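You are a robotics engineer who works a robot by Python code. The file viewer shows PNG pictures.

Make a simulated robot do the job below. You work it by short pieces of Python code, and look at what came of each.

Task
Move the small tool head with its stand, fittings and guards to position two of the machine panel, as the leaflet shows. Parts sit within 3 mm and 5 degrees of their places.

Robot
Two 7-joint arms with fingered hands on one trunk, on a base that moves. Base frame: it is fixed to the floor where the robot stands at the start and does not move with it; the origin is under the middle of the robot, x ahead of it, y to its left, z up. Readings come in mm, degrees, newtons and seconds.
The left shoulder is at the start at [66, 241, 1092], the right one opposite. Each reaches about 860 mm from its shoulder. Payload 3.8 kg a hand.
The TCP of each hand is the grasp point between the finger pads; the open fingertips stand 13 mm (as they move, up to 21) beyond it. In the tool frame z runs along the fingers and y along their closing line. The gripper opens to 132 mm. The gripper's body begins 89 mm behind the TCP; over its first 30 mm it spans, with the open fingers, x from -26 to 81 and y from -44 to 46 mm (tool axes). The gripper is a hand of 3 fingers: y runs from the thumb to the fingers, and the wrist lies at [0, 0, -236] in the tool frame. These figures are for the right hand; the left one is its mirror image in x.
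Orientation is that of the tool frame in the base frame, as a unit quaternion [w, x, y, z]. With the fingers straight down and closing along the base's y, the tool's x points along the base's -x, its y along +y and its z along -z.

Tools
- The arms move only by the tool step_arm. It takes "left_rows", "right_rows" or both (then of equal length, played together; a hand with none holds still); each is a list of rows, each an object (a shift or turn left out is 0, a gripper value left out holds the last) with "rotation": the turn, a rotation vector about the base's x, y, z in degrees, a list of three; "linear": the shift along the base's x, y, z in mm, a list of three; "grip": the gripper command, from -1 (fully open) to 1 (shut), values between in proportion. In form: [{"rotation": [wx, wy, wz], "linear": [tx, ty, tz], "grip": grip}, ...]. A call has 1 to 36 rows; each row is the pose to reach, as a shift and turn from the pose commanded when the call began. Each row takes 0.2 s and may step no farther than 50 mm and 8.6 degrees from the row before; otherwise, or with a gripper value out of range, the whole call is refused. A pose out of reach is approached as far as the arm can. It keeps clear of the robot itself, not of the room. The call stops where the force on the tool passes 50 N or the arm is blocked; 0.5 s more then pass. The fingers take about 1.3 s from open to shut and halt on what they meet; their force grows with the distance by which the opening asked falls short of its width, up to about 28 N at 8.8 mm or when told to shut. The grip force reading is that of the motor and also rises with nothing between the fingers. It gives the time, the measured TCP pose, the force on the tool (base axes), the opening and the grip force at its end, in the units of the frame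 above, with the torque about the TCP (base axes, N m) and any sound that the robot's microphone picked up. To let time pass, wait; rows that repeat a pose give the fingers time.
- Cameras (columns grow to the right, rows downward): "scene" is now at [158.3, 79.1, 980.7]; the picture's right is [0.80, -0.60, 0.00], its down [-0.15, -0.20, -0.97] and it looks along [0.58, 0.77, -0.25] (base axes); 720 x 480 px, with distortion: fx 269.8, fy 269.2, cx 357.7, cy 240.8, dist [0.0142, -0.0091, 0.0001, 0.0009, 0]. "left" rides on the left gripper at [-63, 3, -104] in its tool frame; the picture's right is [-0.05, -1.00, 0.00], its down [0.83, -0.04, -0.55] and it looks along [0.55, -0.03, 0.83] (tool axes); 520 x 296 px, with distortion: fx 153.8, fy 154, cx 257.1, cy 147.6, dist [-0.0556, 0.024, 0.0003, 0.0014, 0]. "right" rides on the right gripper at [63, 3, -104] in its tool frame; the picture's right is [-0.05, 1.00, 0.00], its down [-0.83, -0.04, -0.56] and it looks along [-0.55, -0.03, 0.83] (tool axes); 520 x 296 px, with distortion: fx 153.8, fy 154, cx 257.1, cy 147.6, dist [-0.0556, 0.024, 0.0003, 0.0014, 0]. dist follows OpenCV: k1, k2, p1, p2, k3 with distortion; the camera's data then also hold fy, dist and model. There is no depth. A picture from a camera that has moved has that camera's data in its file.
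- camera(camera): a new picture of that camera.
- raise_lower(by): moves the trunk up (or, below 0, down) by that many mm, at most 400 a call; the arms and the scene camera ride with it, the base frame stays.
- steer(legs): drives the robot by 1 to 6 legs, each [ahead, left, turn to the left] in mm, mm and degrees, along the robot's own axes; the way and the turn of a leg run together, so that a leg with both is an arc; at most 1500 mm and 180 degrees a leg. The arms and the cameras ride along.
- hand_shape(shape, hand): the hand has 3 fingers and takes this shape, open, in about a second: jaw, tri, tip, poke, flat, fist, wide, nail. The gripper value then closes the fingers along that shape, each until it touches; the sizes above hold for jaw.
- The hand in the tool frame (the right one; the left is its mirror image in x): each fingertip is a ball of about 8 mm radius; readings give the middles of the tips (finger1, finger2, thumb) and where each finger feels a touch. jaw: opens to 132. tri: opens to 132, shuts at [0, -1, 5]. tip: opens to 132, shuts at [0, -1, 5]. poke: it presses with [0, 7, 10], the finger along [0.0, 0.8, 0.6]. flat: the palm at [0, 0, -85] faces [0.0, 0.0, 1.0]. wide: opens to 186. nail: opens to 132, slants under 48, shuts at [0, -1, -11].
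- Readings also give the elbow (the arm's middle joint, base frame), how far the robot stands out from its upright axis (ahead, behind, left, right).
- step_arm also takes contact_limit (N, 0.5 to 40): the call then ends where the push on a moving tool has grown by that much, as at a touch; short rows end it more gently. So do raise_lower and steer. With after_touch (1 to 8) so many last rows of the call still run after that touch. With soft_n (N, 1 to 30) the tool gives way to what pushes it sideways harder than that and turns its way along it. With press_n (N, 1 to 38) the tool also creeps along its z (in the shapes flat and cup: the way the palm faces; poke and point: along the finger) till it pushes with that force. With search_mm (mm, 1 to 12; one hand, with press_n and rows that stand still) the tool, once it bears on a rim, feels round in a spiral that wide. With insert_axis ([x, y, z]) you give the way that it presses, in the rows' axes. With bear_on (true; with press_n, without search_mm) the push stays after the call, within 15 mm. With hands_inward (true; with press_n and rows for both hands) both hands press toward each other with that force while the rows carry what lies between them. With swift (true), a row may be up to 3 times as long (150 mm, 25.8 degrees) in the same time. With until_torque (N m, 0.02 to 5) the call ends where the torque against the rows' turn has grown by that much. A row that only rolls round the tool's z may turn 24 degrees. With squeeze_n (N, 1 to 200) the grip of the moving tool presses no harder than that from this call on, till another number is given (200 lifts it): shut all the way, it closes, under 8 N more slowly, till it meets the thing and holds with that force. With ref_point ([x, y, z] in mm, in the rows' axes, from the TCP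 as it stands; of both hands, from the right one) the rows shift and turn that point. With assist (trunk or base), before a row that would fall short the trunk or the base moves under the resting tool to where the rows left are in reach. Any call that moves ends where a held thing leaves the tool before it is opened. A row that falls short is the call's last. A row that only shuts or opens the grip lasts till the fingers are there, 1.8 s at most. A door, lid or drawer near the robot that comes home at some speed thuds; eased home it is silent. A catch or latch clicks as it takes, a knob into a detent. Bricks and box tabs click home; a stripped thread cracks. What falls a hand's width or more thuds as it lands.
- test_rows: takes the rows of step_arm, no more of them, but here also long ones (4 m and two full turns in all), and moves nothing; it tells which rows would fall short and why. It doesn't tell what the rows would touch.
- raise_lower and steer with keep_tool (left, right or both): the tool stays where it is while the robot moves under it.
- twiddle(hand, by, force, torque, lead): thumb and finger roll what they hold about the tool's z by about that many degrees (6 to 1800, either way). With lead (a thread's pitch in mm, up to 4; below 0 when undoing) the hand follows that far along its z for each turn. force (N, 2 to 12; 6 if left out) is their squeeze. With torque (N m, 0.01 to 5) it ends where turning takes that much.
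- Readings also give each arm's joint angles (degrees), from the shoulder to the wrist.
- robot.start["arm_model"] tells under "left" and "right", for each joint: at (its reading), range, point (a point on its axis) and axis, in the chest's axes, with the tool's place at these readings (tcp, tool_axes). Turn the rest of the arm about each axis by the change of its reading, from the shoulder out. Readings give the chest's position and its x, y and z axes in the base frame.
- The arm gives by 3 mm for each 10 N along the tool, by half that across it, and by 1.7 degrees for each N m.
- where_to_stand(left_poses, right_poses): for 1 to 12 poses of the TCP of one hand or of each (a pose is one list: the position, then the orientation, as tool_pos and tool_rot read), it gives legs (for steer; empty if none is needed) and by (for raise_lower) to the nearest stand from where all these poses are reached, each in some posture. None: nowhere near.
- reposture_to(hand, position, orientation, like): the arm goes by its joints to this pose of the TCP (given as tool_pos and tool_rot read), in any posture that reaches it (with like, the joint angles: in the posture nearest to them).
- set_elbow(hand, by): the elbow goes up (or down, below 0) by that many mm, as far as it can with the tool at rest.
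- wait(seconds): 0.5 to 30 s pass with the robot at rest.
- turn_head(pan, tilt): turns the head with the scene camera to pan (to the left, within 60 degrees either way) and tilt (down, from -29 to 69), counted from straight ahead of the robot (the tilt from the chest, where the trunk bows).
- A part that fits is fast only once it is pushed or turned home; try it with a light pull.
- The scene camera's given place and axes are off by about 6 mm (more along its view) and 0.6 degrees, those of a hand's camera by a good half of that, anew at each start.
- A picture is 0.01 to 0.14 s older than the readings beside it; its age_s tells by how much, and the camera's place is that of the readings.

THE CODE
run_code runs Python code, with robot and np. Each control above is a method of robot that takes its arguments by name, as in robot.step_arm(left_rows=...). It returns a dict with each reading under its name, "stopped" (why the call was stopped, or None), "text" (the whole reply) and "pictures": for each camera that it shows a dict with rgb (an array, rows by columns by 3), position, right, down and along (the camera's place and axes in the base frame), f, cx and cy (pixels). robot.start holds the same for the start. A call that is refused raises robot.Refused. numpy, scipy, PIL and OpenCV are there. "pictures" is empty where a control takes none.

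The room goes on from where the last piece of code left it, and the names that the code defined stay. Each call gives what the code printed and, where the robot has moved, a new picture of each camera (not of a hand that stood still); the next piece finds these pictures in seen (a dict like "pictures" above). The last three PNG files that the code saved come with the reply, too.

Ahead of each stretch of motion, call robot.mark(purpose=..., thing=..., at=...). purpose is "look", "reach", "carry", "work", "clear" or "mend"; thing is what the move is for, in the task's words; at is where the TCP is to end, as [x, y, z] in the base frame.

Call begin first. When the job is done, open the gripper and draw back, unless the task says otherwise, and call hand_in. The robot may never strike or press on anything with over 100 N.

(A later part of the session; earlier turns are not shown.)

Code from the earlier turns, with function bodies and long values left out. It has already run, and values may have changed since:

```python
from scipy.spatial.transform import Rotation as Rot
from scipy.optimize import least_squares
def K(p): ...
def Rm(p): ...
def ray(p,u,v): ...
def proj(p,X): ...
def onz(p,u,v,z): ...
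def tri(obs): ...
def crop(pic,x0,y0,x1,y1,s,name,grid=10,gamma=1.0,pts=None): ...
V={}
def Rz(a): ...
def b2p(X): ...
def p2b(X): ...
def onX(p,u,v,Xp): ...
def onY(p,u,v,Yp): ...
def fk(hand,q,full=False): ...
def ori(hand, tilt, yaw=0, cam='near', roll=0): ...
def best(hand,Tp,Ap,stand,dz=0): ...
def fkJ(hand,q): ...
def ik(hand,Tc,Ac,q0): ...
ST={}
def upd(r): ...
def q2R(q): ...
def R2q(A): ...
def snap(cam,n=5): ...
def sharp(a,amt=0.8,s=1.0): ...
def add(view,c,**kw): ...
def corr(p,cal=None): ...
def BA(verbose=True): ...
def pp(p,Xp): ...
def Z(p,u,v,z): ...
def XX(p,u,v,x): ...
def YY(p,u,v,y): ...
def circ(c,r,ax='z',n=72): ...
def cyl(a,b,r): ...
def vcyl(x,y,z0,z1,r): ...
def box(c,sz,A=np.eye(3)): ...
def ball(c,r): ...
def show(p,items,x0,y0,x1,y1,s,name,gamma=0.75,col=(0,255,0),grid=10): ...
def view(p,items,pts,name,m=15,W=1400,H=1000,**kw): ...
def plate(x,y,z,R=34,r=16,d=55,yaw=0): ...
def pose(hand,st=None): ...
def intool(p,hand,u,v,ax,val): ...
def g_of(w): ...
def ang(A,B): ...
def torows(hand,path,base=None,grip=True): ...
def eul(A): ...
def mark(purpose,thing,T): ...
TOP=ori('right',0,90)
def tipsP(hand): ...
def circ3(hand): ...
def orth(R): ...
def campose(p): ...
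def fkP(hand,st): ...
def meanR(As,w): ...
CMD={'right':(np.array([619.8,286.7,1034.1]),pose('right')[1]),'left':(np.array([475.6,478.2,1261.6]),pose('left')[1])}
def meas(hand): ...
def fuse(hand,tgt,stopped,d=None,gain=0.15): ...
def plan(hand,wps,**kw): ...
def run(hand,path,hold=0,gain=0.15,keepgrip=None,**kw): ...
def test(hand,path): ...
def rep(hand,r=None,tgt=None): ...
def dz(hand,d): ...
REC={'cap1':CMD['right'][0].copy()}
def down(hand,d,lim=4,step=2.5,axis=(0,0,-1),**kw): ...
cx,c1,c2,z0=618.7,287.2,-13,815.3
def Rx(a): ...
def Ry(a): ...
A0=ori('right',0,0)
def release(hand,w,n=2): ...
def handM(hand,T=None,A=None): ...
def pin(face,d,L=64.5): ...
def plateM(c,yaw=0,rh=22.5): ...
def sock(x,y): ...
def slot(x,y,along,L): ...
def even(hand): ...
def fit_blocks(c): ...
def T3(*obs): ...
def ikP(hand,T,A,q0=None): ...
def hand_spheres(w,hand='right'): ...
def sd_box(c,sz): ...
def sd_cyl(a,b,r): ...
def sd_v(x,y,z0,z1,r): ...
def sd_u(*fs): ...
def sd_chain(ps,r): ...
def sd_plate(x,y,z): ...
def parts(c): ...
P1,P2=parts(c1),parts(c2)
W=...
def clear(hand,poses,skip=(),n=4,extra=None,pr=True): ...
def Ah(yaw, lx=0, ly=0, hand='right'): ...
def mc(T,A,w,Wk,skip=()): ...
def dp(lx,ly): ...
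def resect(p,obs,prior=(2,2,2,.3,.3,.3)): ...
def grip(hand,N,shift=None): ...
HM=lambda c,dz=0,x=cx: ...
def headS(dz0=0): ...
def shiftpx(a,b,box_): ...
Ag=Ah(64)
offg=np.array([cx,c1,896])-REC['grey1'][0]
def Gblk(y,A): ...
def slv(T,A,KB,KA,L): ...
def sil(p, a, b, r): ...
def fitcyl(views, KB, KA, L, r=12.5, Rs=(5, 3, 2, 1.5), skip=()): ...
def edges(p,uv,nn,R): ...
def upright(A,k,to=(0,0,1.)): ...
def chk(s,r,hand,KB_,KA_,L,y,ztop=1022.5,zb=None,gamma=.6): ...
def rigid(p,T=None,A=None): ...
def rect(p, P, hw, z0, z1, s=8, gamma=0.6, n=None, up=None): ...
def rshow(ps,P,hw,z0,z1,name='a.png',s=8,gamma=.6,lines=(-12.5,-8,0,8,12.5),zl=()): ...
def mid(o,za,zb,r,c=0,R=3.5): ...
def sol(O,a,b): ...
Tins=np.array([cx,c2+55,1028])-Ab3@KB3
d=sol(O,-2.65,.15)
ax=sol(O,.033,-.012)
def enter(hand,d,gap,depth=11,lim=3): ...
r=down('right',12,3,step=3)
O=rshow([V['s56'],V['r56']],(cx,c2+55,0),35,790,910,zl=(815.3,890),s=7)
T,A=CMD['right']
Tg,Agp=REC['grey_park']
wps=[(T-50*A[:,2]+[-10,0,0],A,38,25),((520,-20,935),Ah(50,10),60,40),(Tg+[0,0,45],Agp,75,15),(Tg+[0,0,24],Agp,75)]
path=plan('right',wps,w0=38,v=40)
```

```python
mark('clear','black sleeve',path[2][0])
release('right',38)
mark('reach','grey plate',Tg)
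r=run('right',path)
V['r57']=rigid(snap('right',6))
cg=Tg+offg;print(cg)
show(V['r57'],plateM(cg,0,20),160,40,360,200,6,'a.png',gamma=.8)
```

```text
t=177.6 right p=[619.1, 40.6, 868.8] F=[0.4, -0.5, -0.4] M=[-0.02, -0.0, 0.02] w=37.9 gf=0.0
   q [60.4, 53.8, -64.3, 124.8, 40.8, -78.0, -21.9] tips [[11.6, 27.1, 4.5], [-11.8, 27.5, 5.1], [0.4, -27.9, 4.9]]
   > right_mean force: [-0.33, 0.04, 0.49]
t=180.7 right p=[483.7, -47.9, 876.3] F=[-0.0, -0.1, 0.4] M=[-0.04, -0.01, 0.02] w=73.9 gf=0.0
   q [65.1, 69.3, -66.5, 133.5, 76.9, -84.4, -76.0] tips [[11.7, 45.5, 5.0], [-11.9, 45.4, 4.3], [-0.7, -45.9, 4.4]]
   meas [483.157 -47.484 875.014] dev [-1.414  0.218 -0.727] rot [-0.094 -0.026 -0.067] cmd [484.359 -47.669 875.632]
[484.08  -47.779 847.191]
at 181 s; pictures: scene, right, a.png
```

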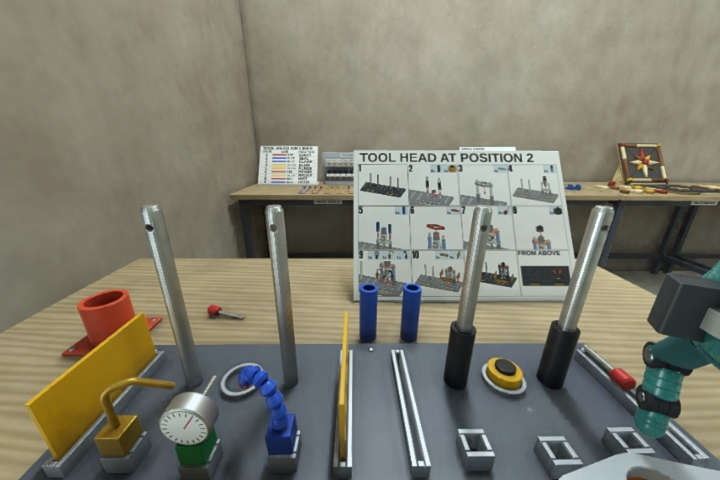

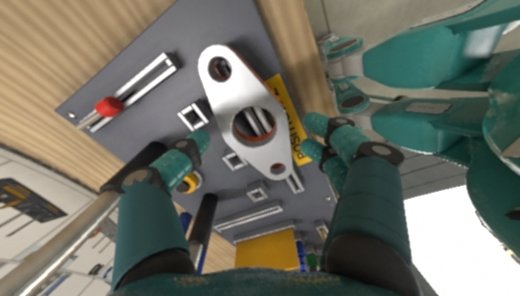

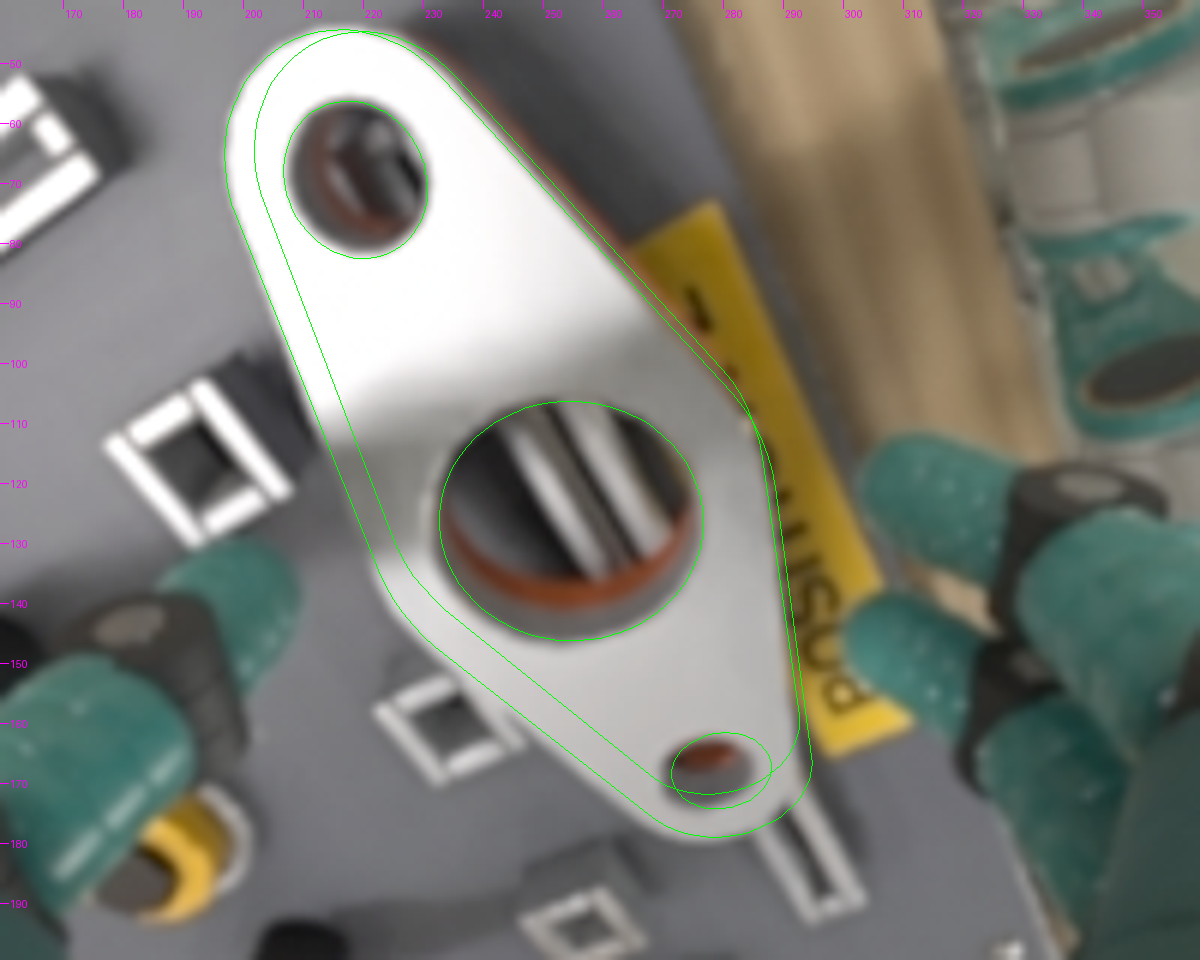

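```python
r=run('right',plan('right',[(Tg+[0.3,0,0],Agp,74)],v=14))
r=grip('right',18)
V['r58']=rigid(snap('right',6))
show(V['r58'],plateM(cg,0,20),150,20,370,220,5,'a.png',gamma=.8)
print(V['r44']['st']['right_fingertips'],V['r45']['st']['right_fingertips'],V['r43']['st']['right_fingertips'],V['r42']['st']['right_fingertips'])
```

```text
t=181.6 right p=[483.6, -47.2, 853.0] F=[-0.3, 0.5, -0.5] M=[0.03, 0.02, -0.03] w=73.9 gf=0.0
   q [62.7, 67.8, -68.3, 132.0, 73.0, -82.9, -76.2] tips [[11.7, 45.5, 5.0], [-11.9, 45.4, 4.3], [-0.7, -45.9, 4.4]]
   meas [483.103 -46.921 852.162] dev [-1.768  0.78   0.421] rot [ 0.007  0.048 -0.108] cmd [484.606 -47.584 851.804]
t=183.3 right p=[483.7, -47.2, 853.2] F=[0.3, 0.4, -0.1] M=[0.03, -0.01, 0.0] w=56.4 gf=18.2
   q [62.7, 67.9, -68.3, 132.0, 73.0, -82.8, -76.3] tips [[11.8, 31.9, 4.8], [-11.7, 36.2, 4.4], [0.4, -39.5, 3.7]]
   > right_mean force: [-0.17, -0.15, -0.07]
   > right_touch: [[9.7, 26.7, 4.5], [-12.0, 31.5, 4.9], [-0.1, -32.9, 4.2]]
[[12.3, 33.3, 5.3], [-11.8, 38.0, 5.6], [0.3, -37.6, 3.7]] [[12.3, 33.3, 5.3], [-11.8, 38.0, 5.6], [0.3, -37.6, 3.7]] [[12.3, 33.3, 5.3], [-11.8, 38.0, 5.6], [0.3, -37.6, 3.7]] [[12.4, 34.3, 5.0], [-12.1, 39.6, 4.8], [0.3, -37.6, 3.7]]
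at 183 s; pictures: scene, right, a.png
```

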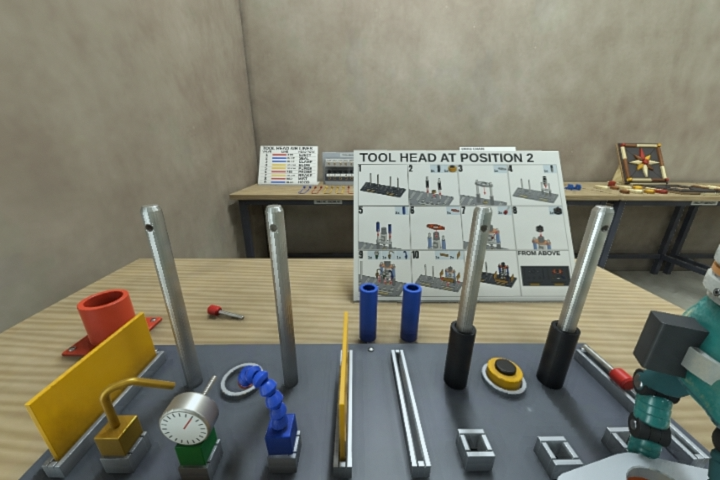

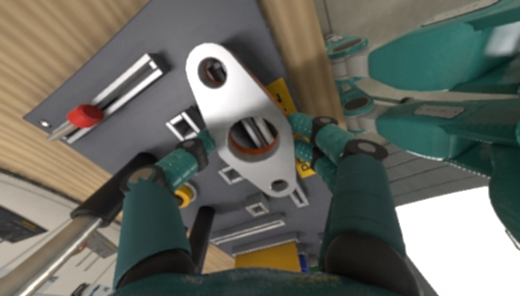

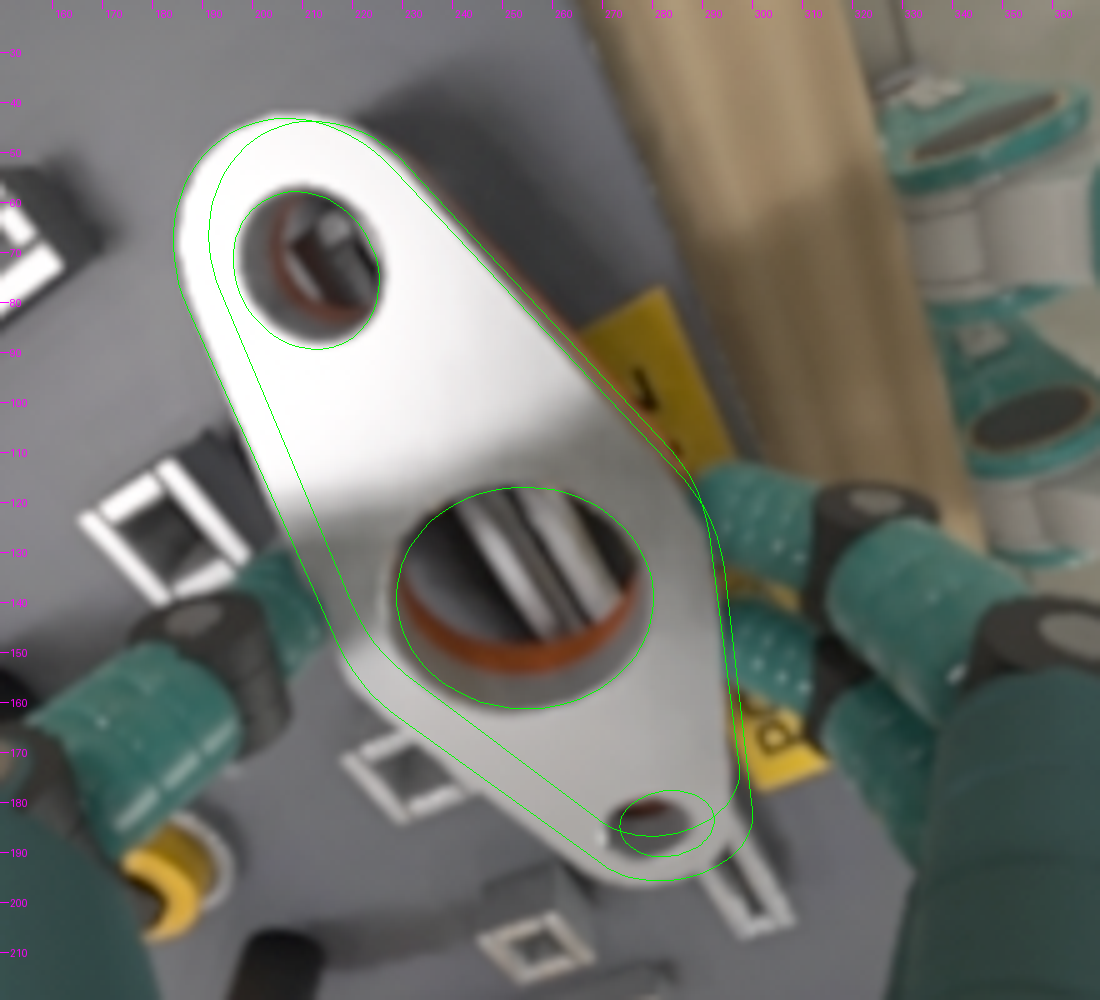

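```python
def fitcur(pics,model,x0,sig,Rs=(4,2.5,1.5,1.5),pr=True):
    # model(x)-> list of polylines (panel frame); edge fit in one or more pictures
    x0=np.array(x0,float);x=x0.copy();sig=np.array(sig,float)
    def pts(x,j):
        m=model(x) if model.__code__.co_argcount==1 else model(x,j)
        P=np.concatenate([(c[1:]+c[:-1])/2 for c in m]);Tn=np.concatenate([c[1:]-c[:-1] for c in m]);return P,Tn
    for R in Rs:
        obs=[]
        for j,p in enumerate(pics):
            P,Tn=pts(x,j);uv=pp(p,P);t=pp(p,P+.02*Tn)-uv;t/=np.linalg.norm(t,axis=1)[:,None]+1e-12;nn=np.c_[-t[:,1],t[:,0]]
            e,ok=edges(p,uv,nn,R);H,Wd=p['rgb'].shape[:2];ok&=(uv[:,0]>3)&(uv[:,0]<Wd-4)&(uv[:,1]>3)&(uv[:,1]<H-4);obs.append((e,ok,nn))
        def f(x): return np.r_[np.concatenate([((pp(p,pts(x,j)[0])-e)*nn).sum(1)[ok]/.4 for j,(p,(e,ok,nn)) in enumerate(zip(pics,obs))]),(x-x0)/sig]
        rr=least_squares(f,x,loss='soft_l1');x=rr.x
    if pr: print('fit',x,'rms px',round(.4*np.sqrt(np.mean(rr.fun**2)),2),[int(o[1].sum()) for o in obs])
    return x
def resamp(c,st=3):
    c=np.array(c);s=np.r_[0,np.cumsum(np.linalg.norm(np.diff(c,axis=0),axis=1))];t=np.linspace(0,s[-1],max(3,int(s[-1]/st)));return np.stack([np.interp(t,s,c[:,k]) for k in range(3)],1)
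m0=plateM([0,0,0],0,20);print(len(m0),[np.shape(c) for c in m0])
def ptop(x,rh=20):
    m=plateM([0,0,0],0,rh);n=(len(m)-3)//2;R=Rot.from_rotvec(np.radians([x[4],x[5],0])).as_matrix()@Rz(np.radians(x[3]))
    return [np.array(x[:3])+resamp(c)@R.T for c in m[:n]+m[-3:]]
x=fitcur([V['r58']],ptop,[*cg,-1.5,0,0],[3,3,.7,3,.5,.5])
show(V['r58'],ptop(x),150,20,370,220,5,'a.png',gamma=.8)
x57=fitcur([V['r57']],ptop,[*cg,-1.5,0,0],[3,3,.7,3,.5,.5])
```

```text
5 [(77, 3), (77, 3), (73, 3), (73, 3), (73, 3)]
fit [485.672 -47.863 847.095  -2.521  -0.198  -1.687] rms px 0.31 [127]
fit [485.12  -47.883 847.39   -1.667  -0.428  -0.659] rms px 0.23 [139]
at 183 s; pictures: a.png
```

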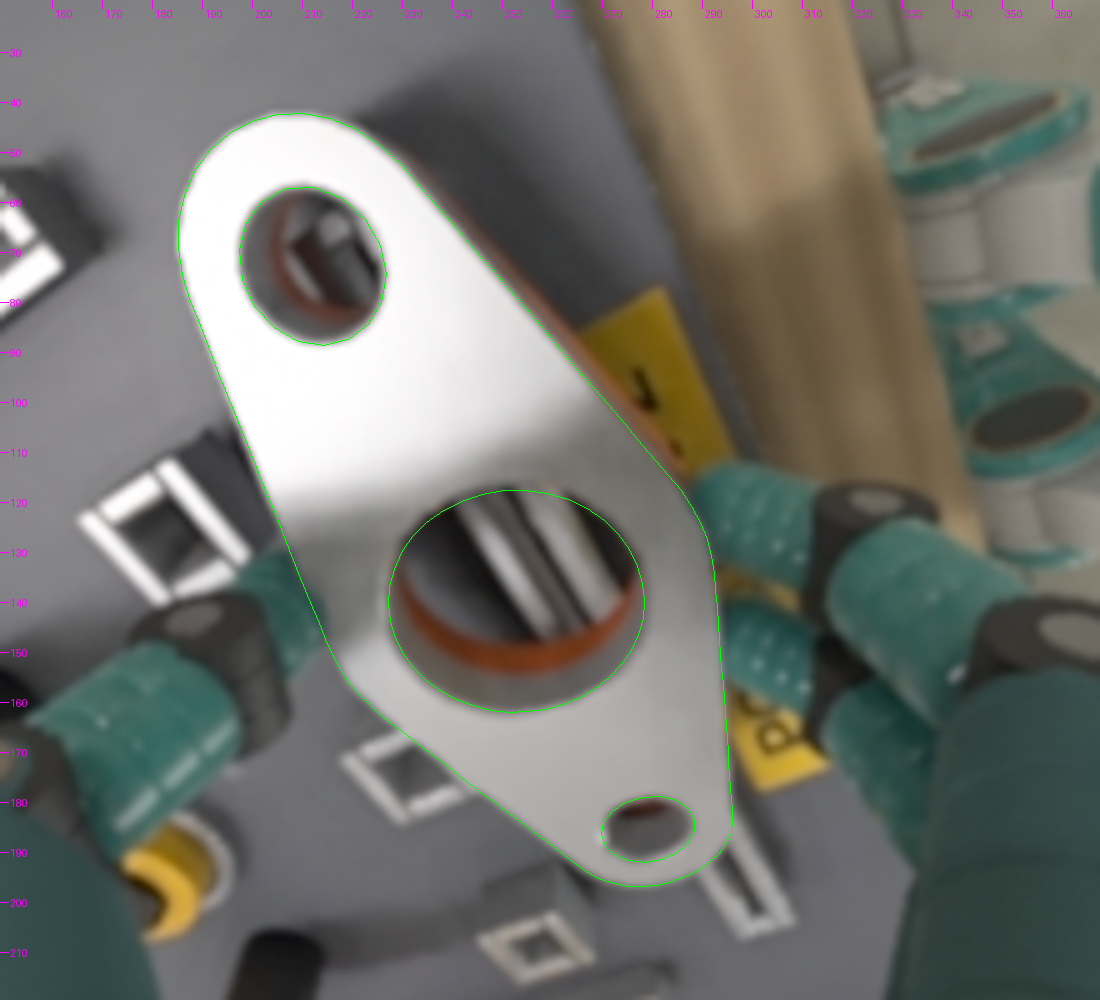

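```python
T,A=CMD['right'];PC=A.T@(x[:3]-T);A2=Rz(np.radians(2.4))@A
Tins=np.array([cx,c2,1034.5])-A2@PC;print(Tins)
path=plan('right',[(T+[0,0,30],A,None,20),((560,-20,1052),A2,None,25),(Tins+[0,0,10],A2,None,10),(Tins,A2)],v=36,acc=10)
print(len(path),[np.round(T_+A_@PC,0).tolist() for T_,A_,w in path])
test('right',path+[(Tins+[0,0,-138],A2,0)])
clear('right',[(Tins+[0,0,-z],A2,w) for z in range(0,140,15) for w in(56,74)]+[(Tins+[0,0,-138.5],A2,74)])
mark('carry','grey plate',Tins+[0,0,-138])
r=run('right',path,hold=1)
V['s59']=snap('scene',6);V['r59']=rigid(snap('right',6))
T,A=CMD['right'];x=fitcur([V['r59']],ptop,[*(T+A@PC),0,0,0],[3,3,1,3,3,3])
posts=vcyl(cx,c2-55,960,1022.5,8)+vcyl(cx,c2+55,960,1022.5,8)
show(V['r59'],ptop(x)+posts,150,20,370,220,5,'b.png',gamma=.8)
show(V['s59'],plateM(x[:3],x[3],20)+posts,440,150,660,260,6,'a.png',gamma=.8)
```

```text
[ 617.623  -12.767 1039.209]
13 [[486.0, -48.0, 854.0], [486.0, -48.0, 871.0], [494.0, -45.0, 895.0], [507.0, -40.0, 926.0], [522.0, -35.0, 958.0], [536.0, -29.0, 991.0], [550.0, -24.0, 1022.0], [566.0, -20.0, 1042.0], [587.0, -17.0, 1046.0], [605.0, -15.0, 1045.0], [615.0, -13.0, 1044.0], [619.0, -13.0, 1040.0], [619.0, -13.0, 1034.0]]
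14 rows: every row is in reach
  clear: post2L 0.3 (box), post2R 8.1 (cam), blackL 22.3 (finger0), blackR 32.5 (thumb0)
t=186.3 right p=[617.1, -13.3, 1039.9] F=[-0.6, -0.6, -1.0] M=[0.01, -0.0, -0.03] w=55.9 gf=17.5
   q [88.1, 58.8, -58.8, 103.2, 96.1, -100.6, -92.5] tips [[11.8, 31.9, 4.8], [-11.7, 36.2, 4.4], [0.4, -39.5, 3.7]]
   > right_touch: [[10.2, 26.7, 4.8], [-11.5, 30.7, 4.6], [0.8, -32.8, 3.2]]
   meas [ 616.99   -12.991 1038.827] dev [-0.634 -0.224 -0.382] rot [ 0.054 -0.093 -0.128] cmd [ 617.528  -12.8   1039.152]
fit [ 618.536  -12.946 1034.221   -0.395   -0.619   -0.701] rms px 0.31 [127]
at 186 s; pictures: scene, right, b.png, a.png
```

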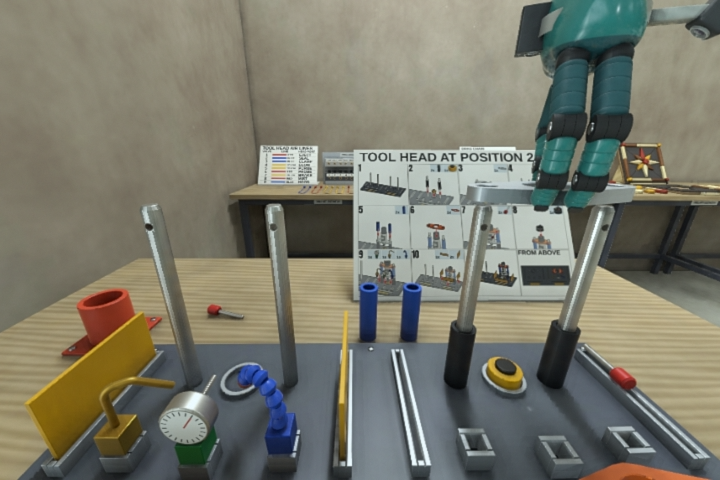

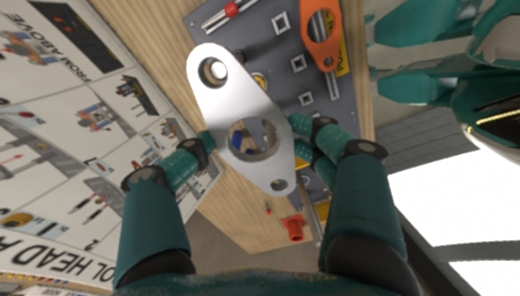

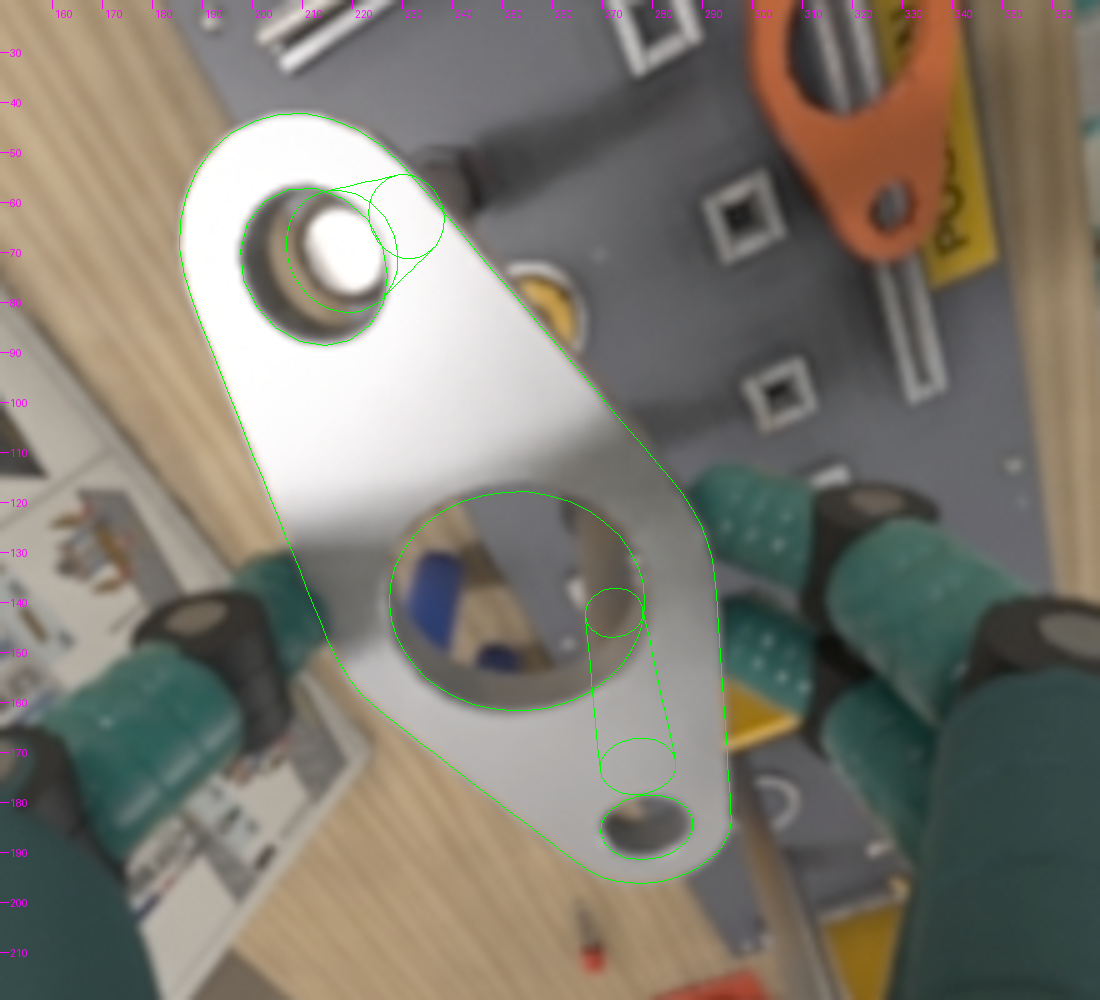

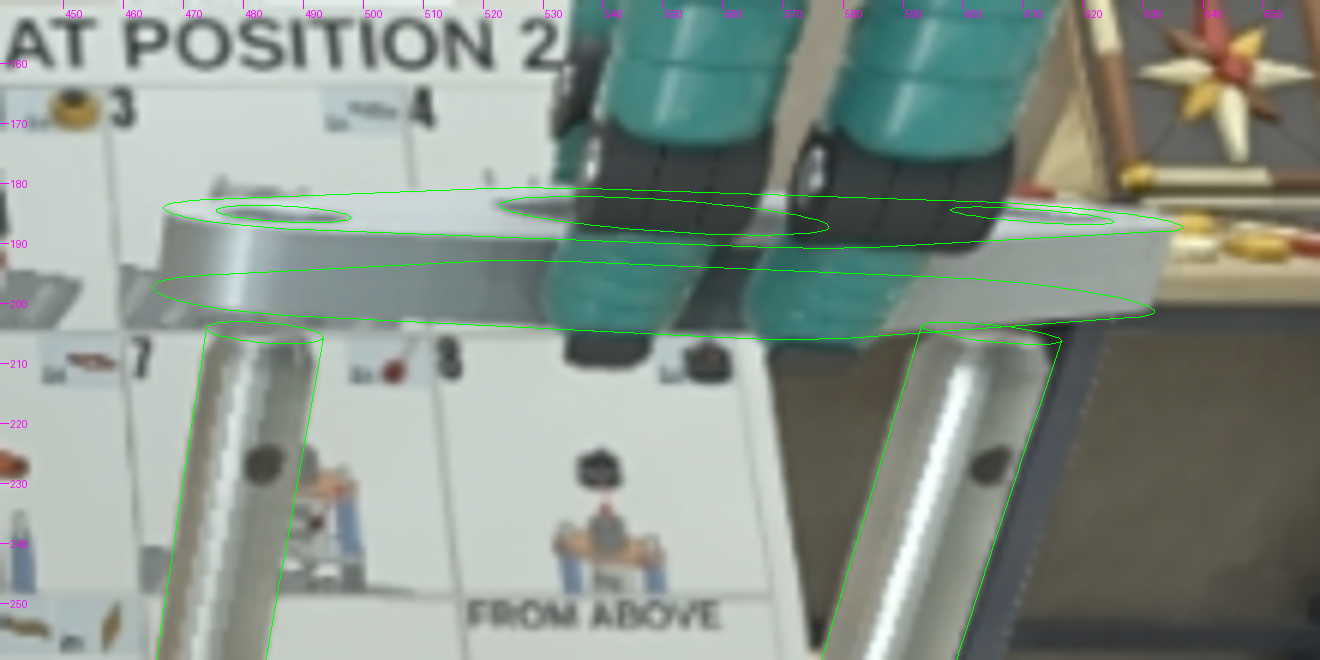

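```python
T,A=CMD['right'];T1=T+[-0.2,0,0];A1=Rz(np.radians(0.3))@A
zs=[1036,1032,1028]+list(np.linspace(1023,903,25))+[900,897]
r=run('right',[(np.r_[T1[:2],z],A1,0) for z in zs],contact_limit=4)
V['s60']=snap('scene',4);V['r60']=rigid(snap('right',6))
T,A=CMD['right'];x=fitcur([V['r60']],ptop,[*(T+A@PC),0,0,0],[3,3,1,3,3,3])
show(V['s60'],plateM([cx,c2,896],0,20)+vcyl(cx,c2-55,815.3,890,12.5)+vcyl(cx,c2+55,815.3,890,12.5),420,280,620,400,6,'a.png',gamma=.8)
```

```text
t=192.8 right p=[618.5, -12.8, 902.5] F=[0.5, -0.3, 0.4] M=[0.02, 0.05, 0.04] w=56.2 gf=18.3
   q [75.4, 55.1, -65.8, 103.6, 82.7, -88.4, -93.8] tips [[11.8, 31.9, 4.8], [-11.7, 36.2, 4.4], [0.4, -39.5, 3.7]]
   STOPPED: stopped in row 30 (right hand): the force on the tool changed by as much as was asked; the commanded pose now lies on the row's line, as far along as the tool got
   > right_touch: [[9.9, 27.9, 5.2], [-12.5, 31.1, 5.1], [0.5, -32.6, 2.9]]
   > stopped in row 30 (right hand): the force on the tool changed by as much as was asked; the commanded pose now lies on the row's line, as far along as the tool got
   meas [618.068 -12.509 901.297] dev [0.74  0.291 4.297] rot [-0.019 -0.012  0.215] cmd [617.628 -12.684 901.297]
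fit [618.678 -12.613 896.524  -0.638  -0.125  -0.982] rms px 0.33 [96]
at 193 s; pictures: scene, right, a.png
```

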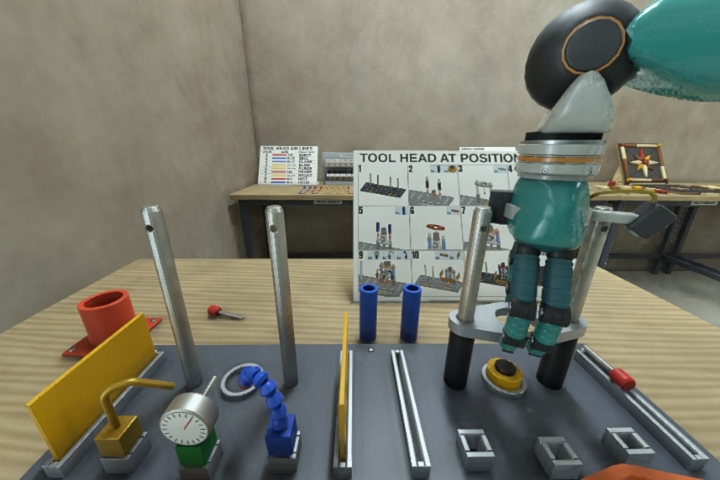

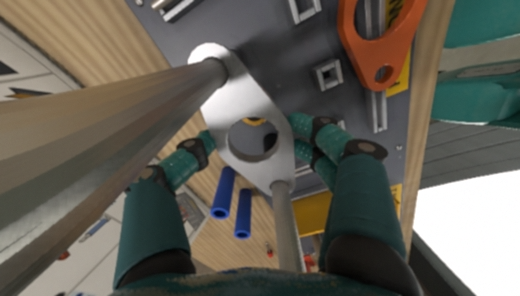

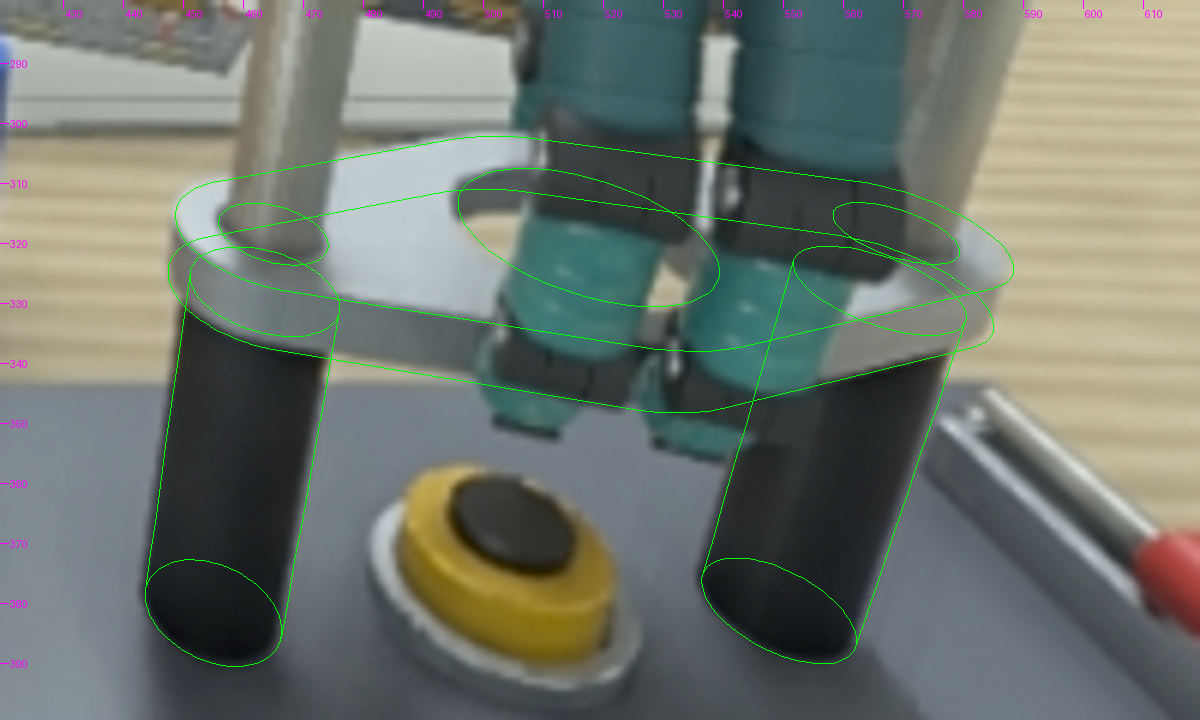

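```python
W['grey']=P2['grey'];REC['grey2']=CMD['right']
T,A=CMD['right']
pR=plan('right',[(T+[0,0,158],A,74,25),((585,-200,1055),TOP,74,20)],w0=74,v=42)
for i in range(0,len(pR),3): clear('right',pR[i:i+3])
test('right',pR)
print(ikP('right',*pR[-1][:2]))
TL,AL=CMD['left'];H2=REC['head1'][0]+[0,c2-c1,0]
pL=plan('left',[((545,c2-4,1078),AL,None,55),(H2+[0,0,62],AL,None,25),(H2+[0,0,24],AL)],v=36,acc=8)
print(len(pL),[np.round(p[0]).tolist() for p in pL])
for i in range(0,len(pL),4): clear('left',pL[i:i+4],extra=headS())
test('left',pL+[(H2,AL,0)])
print(ikP('left',H2,AL))
```

```text
  clear: post2L 0.0 (box), grey 4.9 (thumb0), post2R 7.8 (cam), blackL 28.3 (finger0)
  clear: post2L 29.7 (finger0), post2R 38.9 (thumb0), grey 89.2 (nail), blackL 105.6 (nail)
  clear: post2R 35.4 (thumb0), post2L 64.6 (finger0), leaflet 127.3 (thumb1), grey 142.1 (nail)
  clear: post2R 81.5 (thumb0), leaflet 144.1 (thumb1), grey 159.0 (nail), blackR 171.4 (nail)
  clear: post2R 119.6 (thumb0), leaflet 152.0 (thumb1), grey 180.1 (nail), blackR 191.8 (nail)
13 rows: every row is in reach
(array([  99.317,   90.171,  -82.42 ,  106.48 ,  106.772,  -88.4  , -143.392]), np.float64(1.5882499663143184e-13), np.float64(26.60004758216374), [array([ 173.611,  -12.447, 1178.16 ]), array([ 196.357,  -74.626, 1197.765]), array([ 227.853, -161.746, 1225.277]), array([ 329.028, -354.765, 1291.075]), array([ 422.532, -320.558, 1296.962]), array([ 584.991, -199.961, 1291.312]), array([ 584.983, -199.956, 1236.331])])
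24 [[545.0, 525.0, 1078.0], [545.0, 511.0, 1078.0], [545.0, 490.0, 1078.0], [545.0, 460.0, 1078.0], [545.0, 425.0, 1078.0], [545.0, 390.0, 1078.0], [545.0, 354.0, 1078.0], [545.0, 319.0, 1078.0], [545.0, 283.0, 1078.0], [545.0, 248.0, 1078.0], [545.0, 212.0, 1078.0], [545.0, 177.0, 1078.0], [545.0, 141.0, 1078.0], [545.0, 106.0, 1078.0], [545.0, 70.0, 1078.0], [545.0, 35.0, 1078.0], [550.0, 7.0, 1078.0], [564.0, -11.0, 1076.0], [588.0, -15.0, 1074.0], [608.0, -14.0, 1071.0], [619.0, -13.0, 1063.0], [621.0, -13.0, 1049.0], [621.0, -13.0, 1038.0], [621.0, -13.0, 1034.0]]
  clear: guardL 59.0 (held), brass 102.4 (held), slots1 104.7 (held), post1L 106.9 (held)
  clear: brass 28.0 (held), guardL 34.7 (held), gauge 39.3 (held), post1L 42.8 (held)
  clear: hose 22.8 (held), gauge 31.2 (held), guardR 32.9 (held), post1R 43.4 (held)
  clear: guardR 40.1 (held), post2L 42.1 (held), grey 53.7 (held), blackL 67.3 (held)
  clear: grey 14.2 (held), post2R 22.5 (held), post2L 23.8 (held), blackR 47.3 (held)
  clear: grey -8.4 (held), post2R 21.9 (held), post2L 22.0 (held), blackR 33.3 (held)
25 rows: left hand would fall short: row 17, 18, 19, 20, 21, 22, 23, 24, 25 (row 17: the arm would meet the other arm; short by 29.0 mm and 0.0 degrees; the last pose is in reach with the trunk moved by -100.0 mm; with assist the robot looks for a place from which the rows are in reach)
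(array([117.87 ,   3.201, -90.66 ,  48.646, -64.675,  83.042,  66.78 ]), np.float64(6.7052376720759e-12), np.float64(26.20106407854725), [array([ 175.899,  335.346, 1178.028]), array([ 198.164,  395.405, 1203.832]), array([ 284.97 ,  359.538, 1226.837]), array([ 479.572,  249.504, 1269.615]), array([ 541.988,  171.856, 1270.625]), array([ 621.217,  -12.756, 1246.164]), array([ 621.174,  -12.857, 1191.142])])
at 193 s; pictures: scene
```

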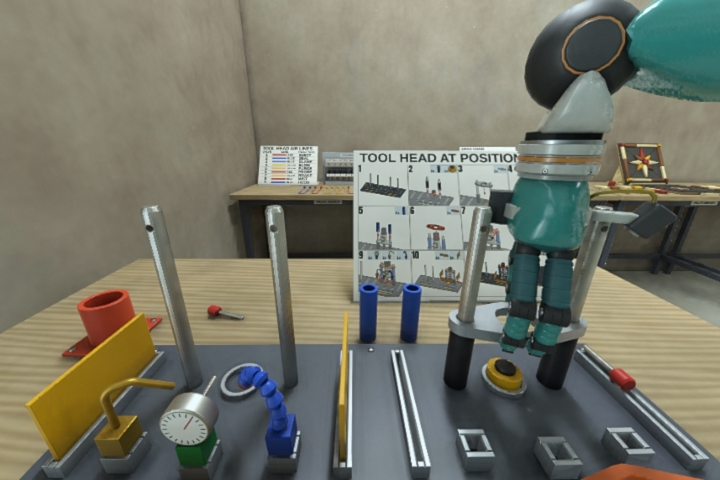

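```python
pR=plan('right',[(T+[0,0,158],A,74,25),((580,-200,1050),A,74,20)],w0=74,v=42)
mark('clear','grey plate',pR[-1][0])
release('right',74)
r=run('right',pR)
test('left',pL+[(H2,AL,0)])
```

```text
t=194.0 right p=[618.8, -12.6, 902.3] F=[-0.8, -0.2, -0.2] M=[0.02, -0.04, 0.0] w=74.6 gf=0.0
   q [75.4, 55.1, -65.9, 103.6, 82.7, -88.3, -93.7] tips [[11.5, 45.3, 5.5], [-11.8, 45.2, 5.1], [0.0, -46.6, 4.4]]
   > right_mean force: [-0.24, -0.25, 0.6]
t=197.0 right p=[579.7, -200.3, 1051.1] F=[0.0, 0.3, 0.2] M=[-0.01, 0.01, -0.02] w=74.5 gf=0.0
   q [74.4, 87.2, -51.0, 107.3, 101.0, -97.8, -117.4] tips [[11.5, 45.3, 5.5], [-11.8, 45.2, 5.1], [0.0, -46.6, 4.4]]
   meas [ 579.369 -199.664 1049.895] dev [-0.631  0.336 -0.105] rot [ 0.026 -0.052  0.028] cmd [ 579.905 -199.95  1049.984]
25 rows: every row is in reach
at 197 s; pictures: scene, right
```

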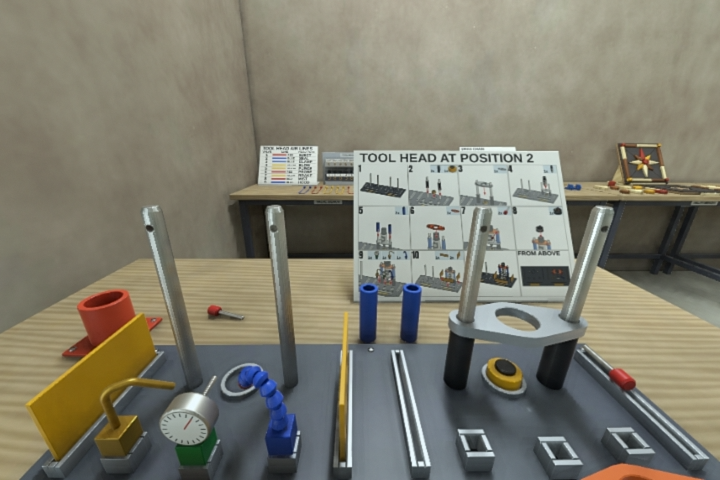

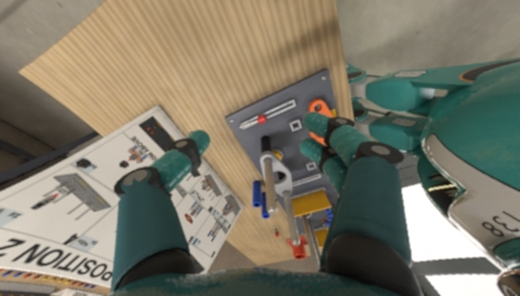

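```python
V['l61']=snap('left',6)
shiftpx(V['l40'],V['l61'],(205,80,305,200))
rep('left');print(V['l40']['st']['left_fingertips'])
```

```text
t=197.0 left p=[546.0, 530.5, 1078.1] F=[0.1, 0.4, -11.7] M=[-0.02, -0.01, -0.03] w=34.1 gf=25.7
   q [83.0, 96.7, -59.0, 113.5, -72.0, 95.8, 39.3] tips [[-12.2, 24.8, 5.7], [11.9, 25.3, 4.9], [-0.4, -26.0, 4.0]]
[[-12.1, 25.0, 5.0], [11.9, 25.3, 4.9], [0.8, -26.1, 3.5]]
at 197 s; pictures: c.png
```

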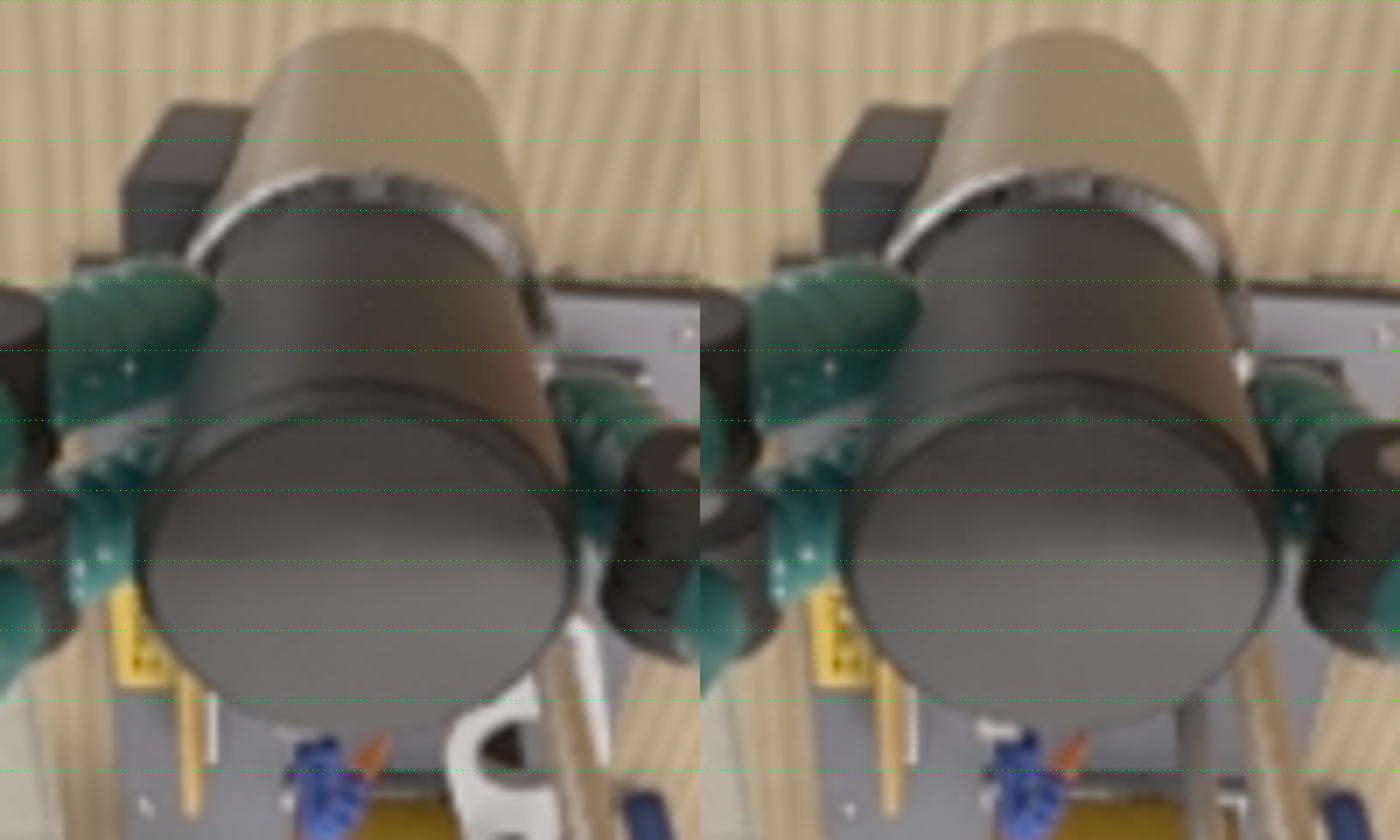

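```python
pL=plan('left',[((545,c2-4,1079),AL,None,55),(H2+[0,0,66],AL,None,20),(H2+[0,0,25],AL)],v=36,acc=8)
mark('carry','tool head',H2)
r=run('left',pL,hold=1)
V['s62']=snap('scene',6);V['r62']=rigid(snap('right',6));V['l62']=rigid(snap('left',6))
O=rshow([V['s62'],V['r62'],V['l62']],(cx,c2,0),40,860,990,s=6,lines=(-25,-20,0,20,25),zl=(902,))
```

```text
t=202.7 left p=[620.6, -12.0, 1035.6] F=[-0.2, 0.1, -10.6] M=[0.07, -0.08, 0.04] w=33.9 gf=26.5
   q [112.3, 2.5, -72.4, 47.7, -82.0, 93.9, 68.9] tips [[-12.3, 24.1, 5.1], [11.9, 25.3, 4.9], [-0.4, -26.0, 4.0]]
   > left_touch: [[-8.8, 20.0, 5.3], [9.1, 19.8, 4.7], [0.5, -21.8, 3.3]]
   meas [ 619.964  -12.382 1034.337] dev [-1.041  0.57  -0.393] rot [0.047 0.133 0.066] cmd [ 620.848  -12.866 1034.671]
at 203 s; pictures: scene, left, a.png
```

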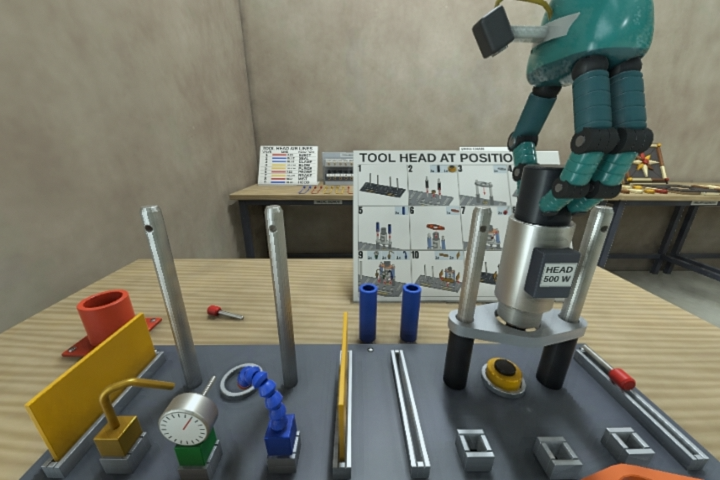

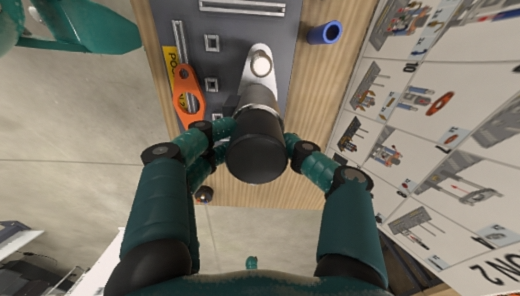

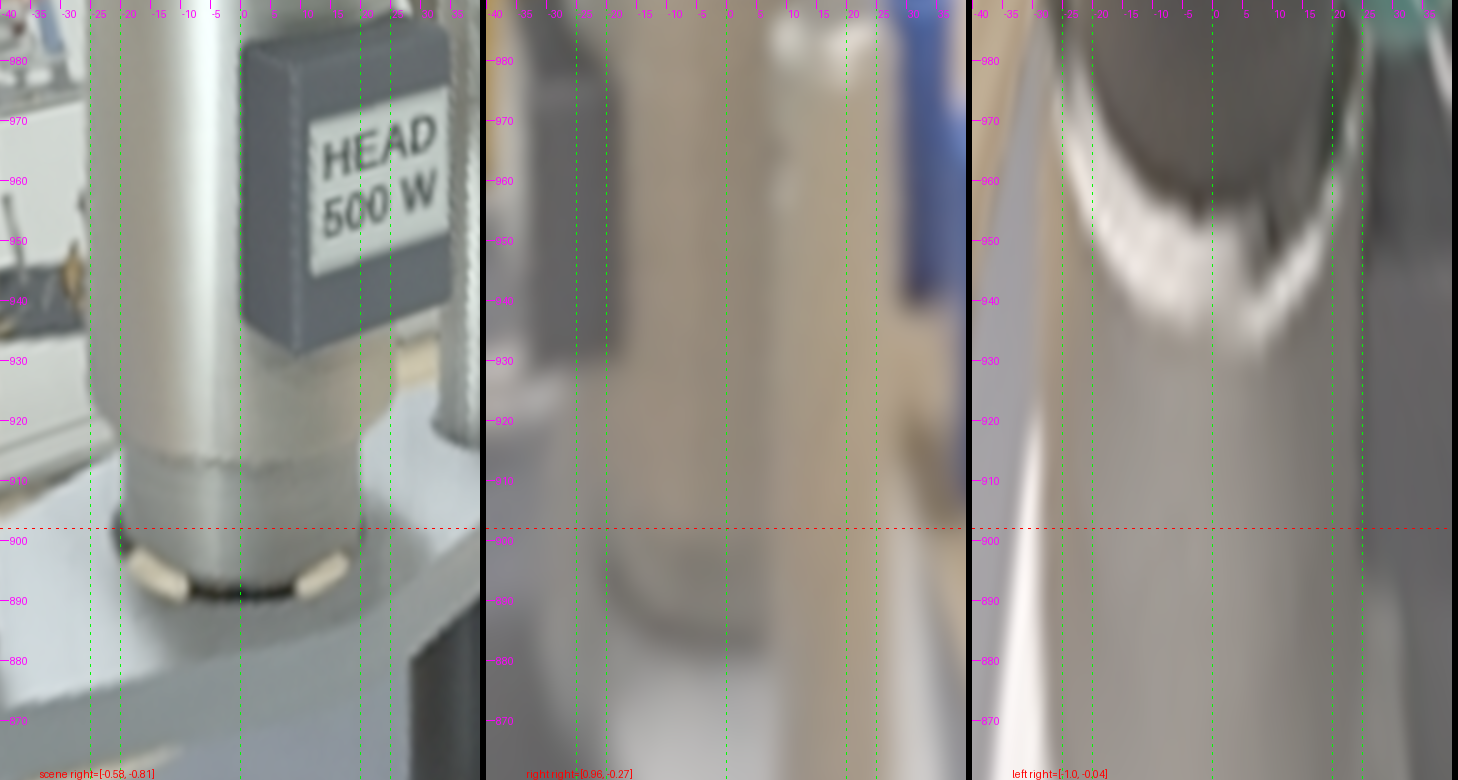

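```python
it=HM(c2,26)+vcyl(cx,c2,905,927,19.5)+plateM([cx,c2,896],0,20.5)+vcyl(cx,c2-55,902,1022.5,8)+vcyl(cx,c2+55,902,1022.5,8)
show(V['l62'],it,210,35,310,195,6,'a.png',gamma=.8)
u,v=pp(V['r62'],[cx,c2,930])[0].astype(int);show(V['r62'],it,u-35,v-35,u+35,v+45,12,'b.png',gamma=1)
crop(V['r62'],u-35,v-35,u+35,v+45,12,'c.png')
```

```text
at 203 s; pictures: a.png, b.png, c.png
```

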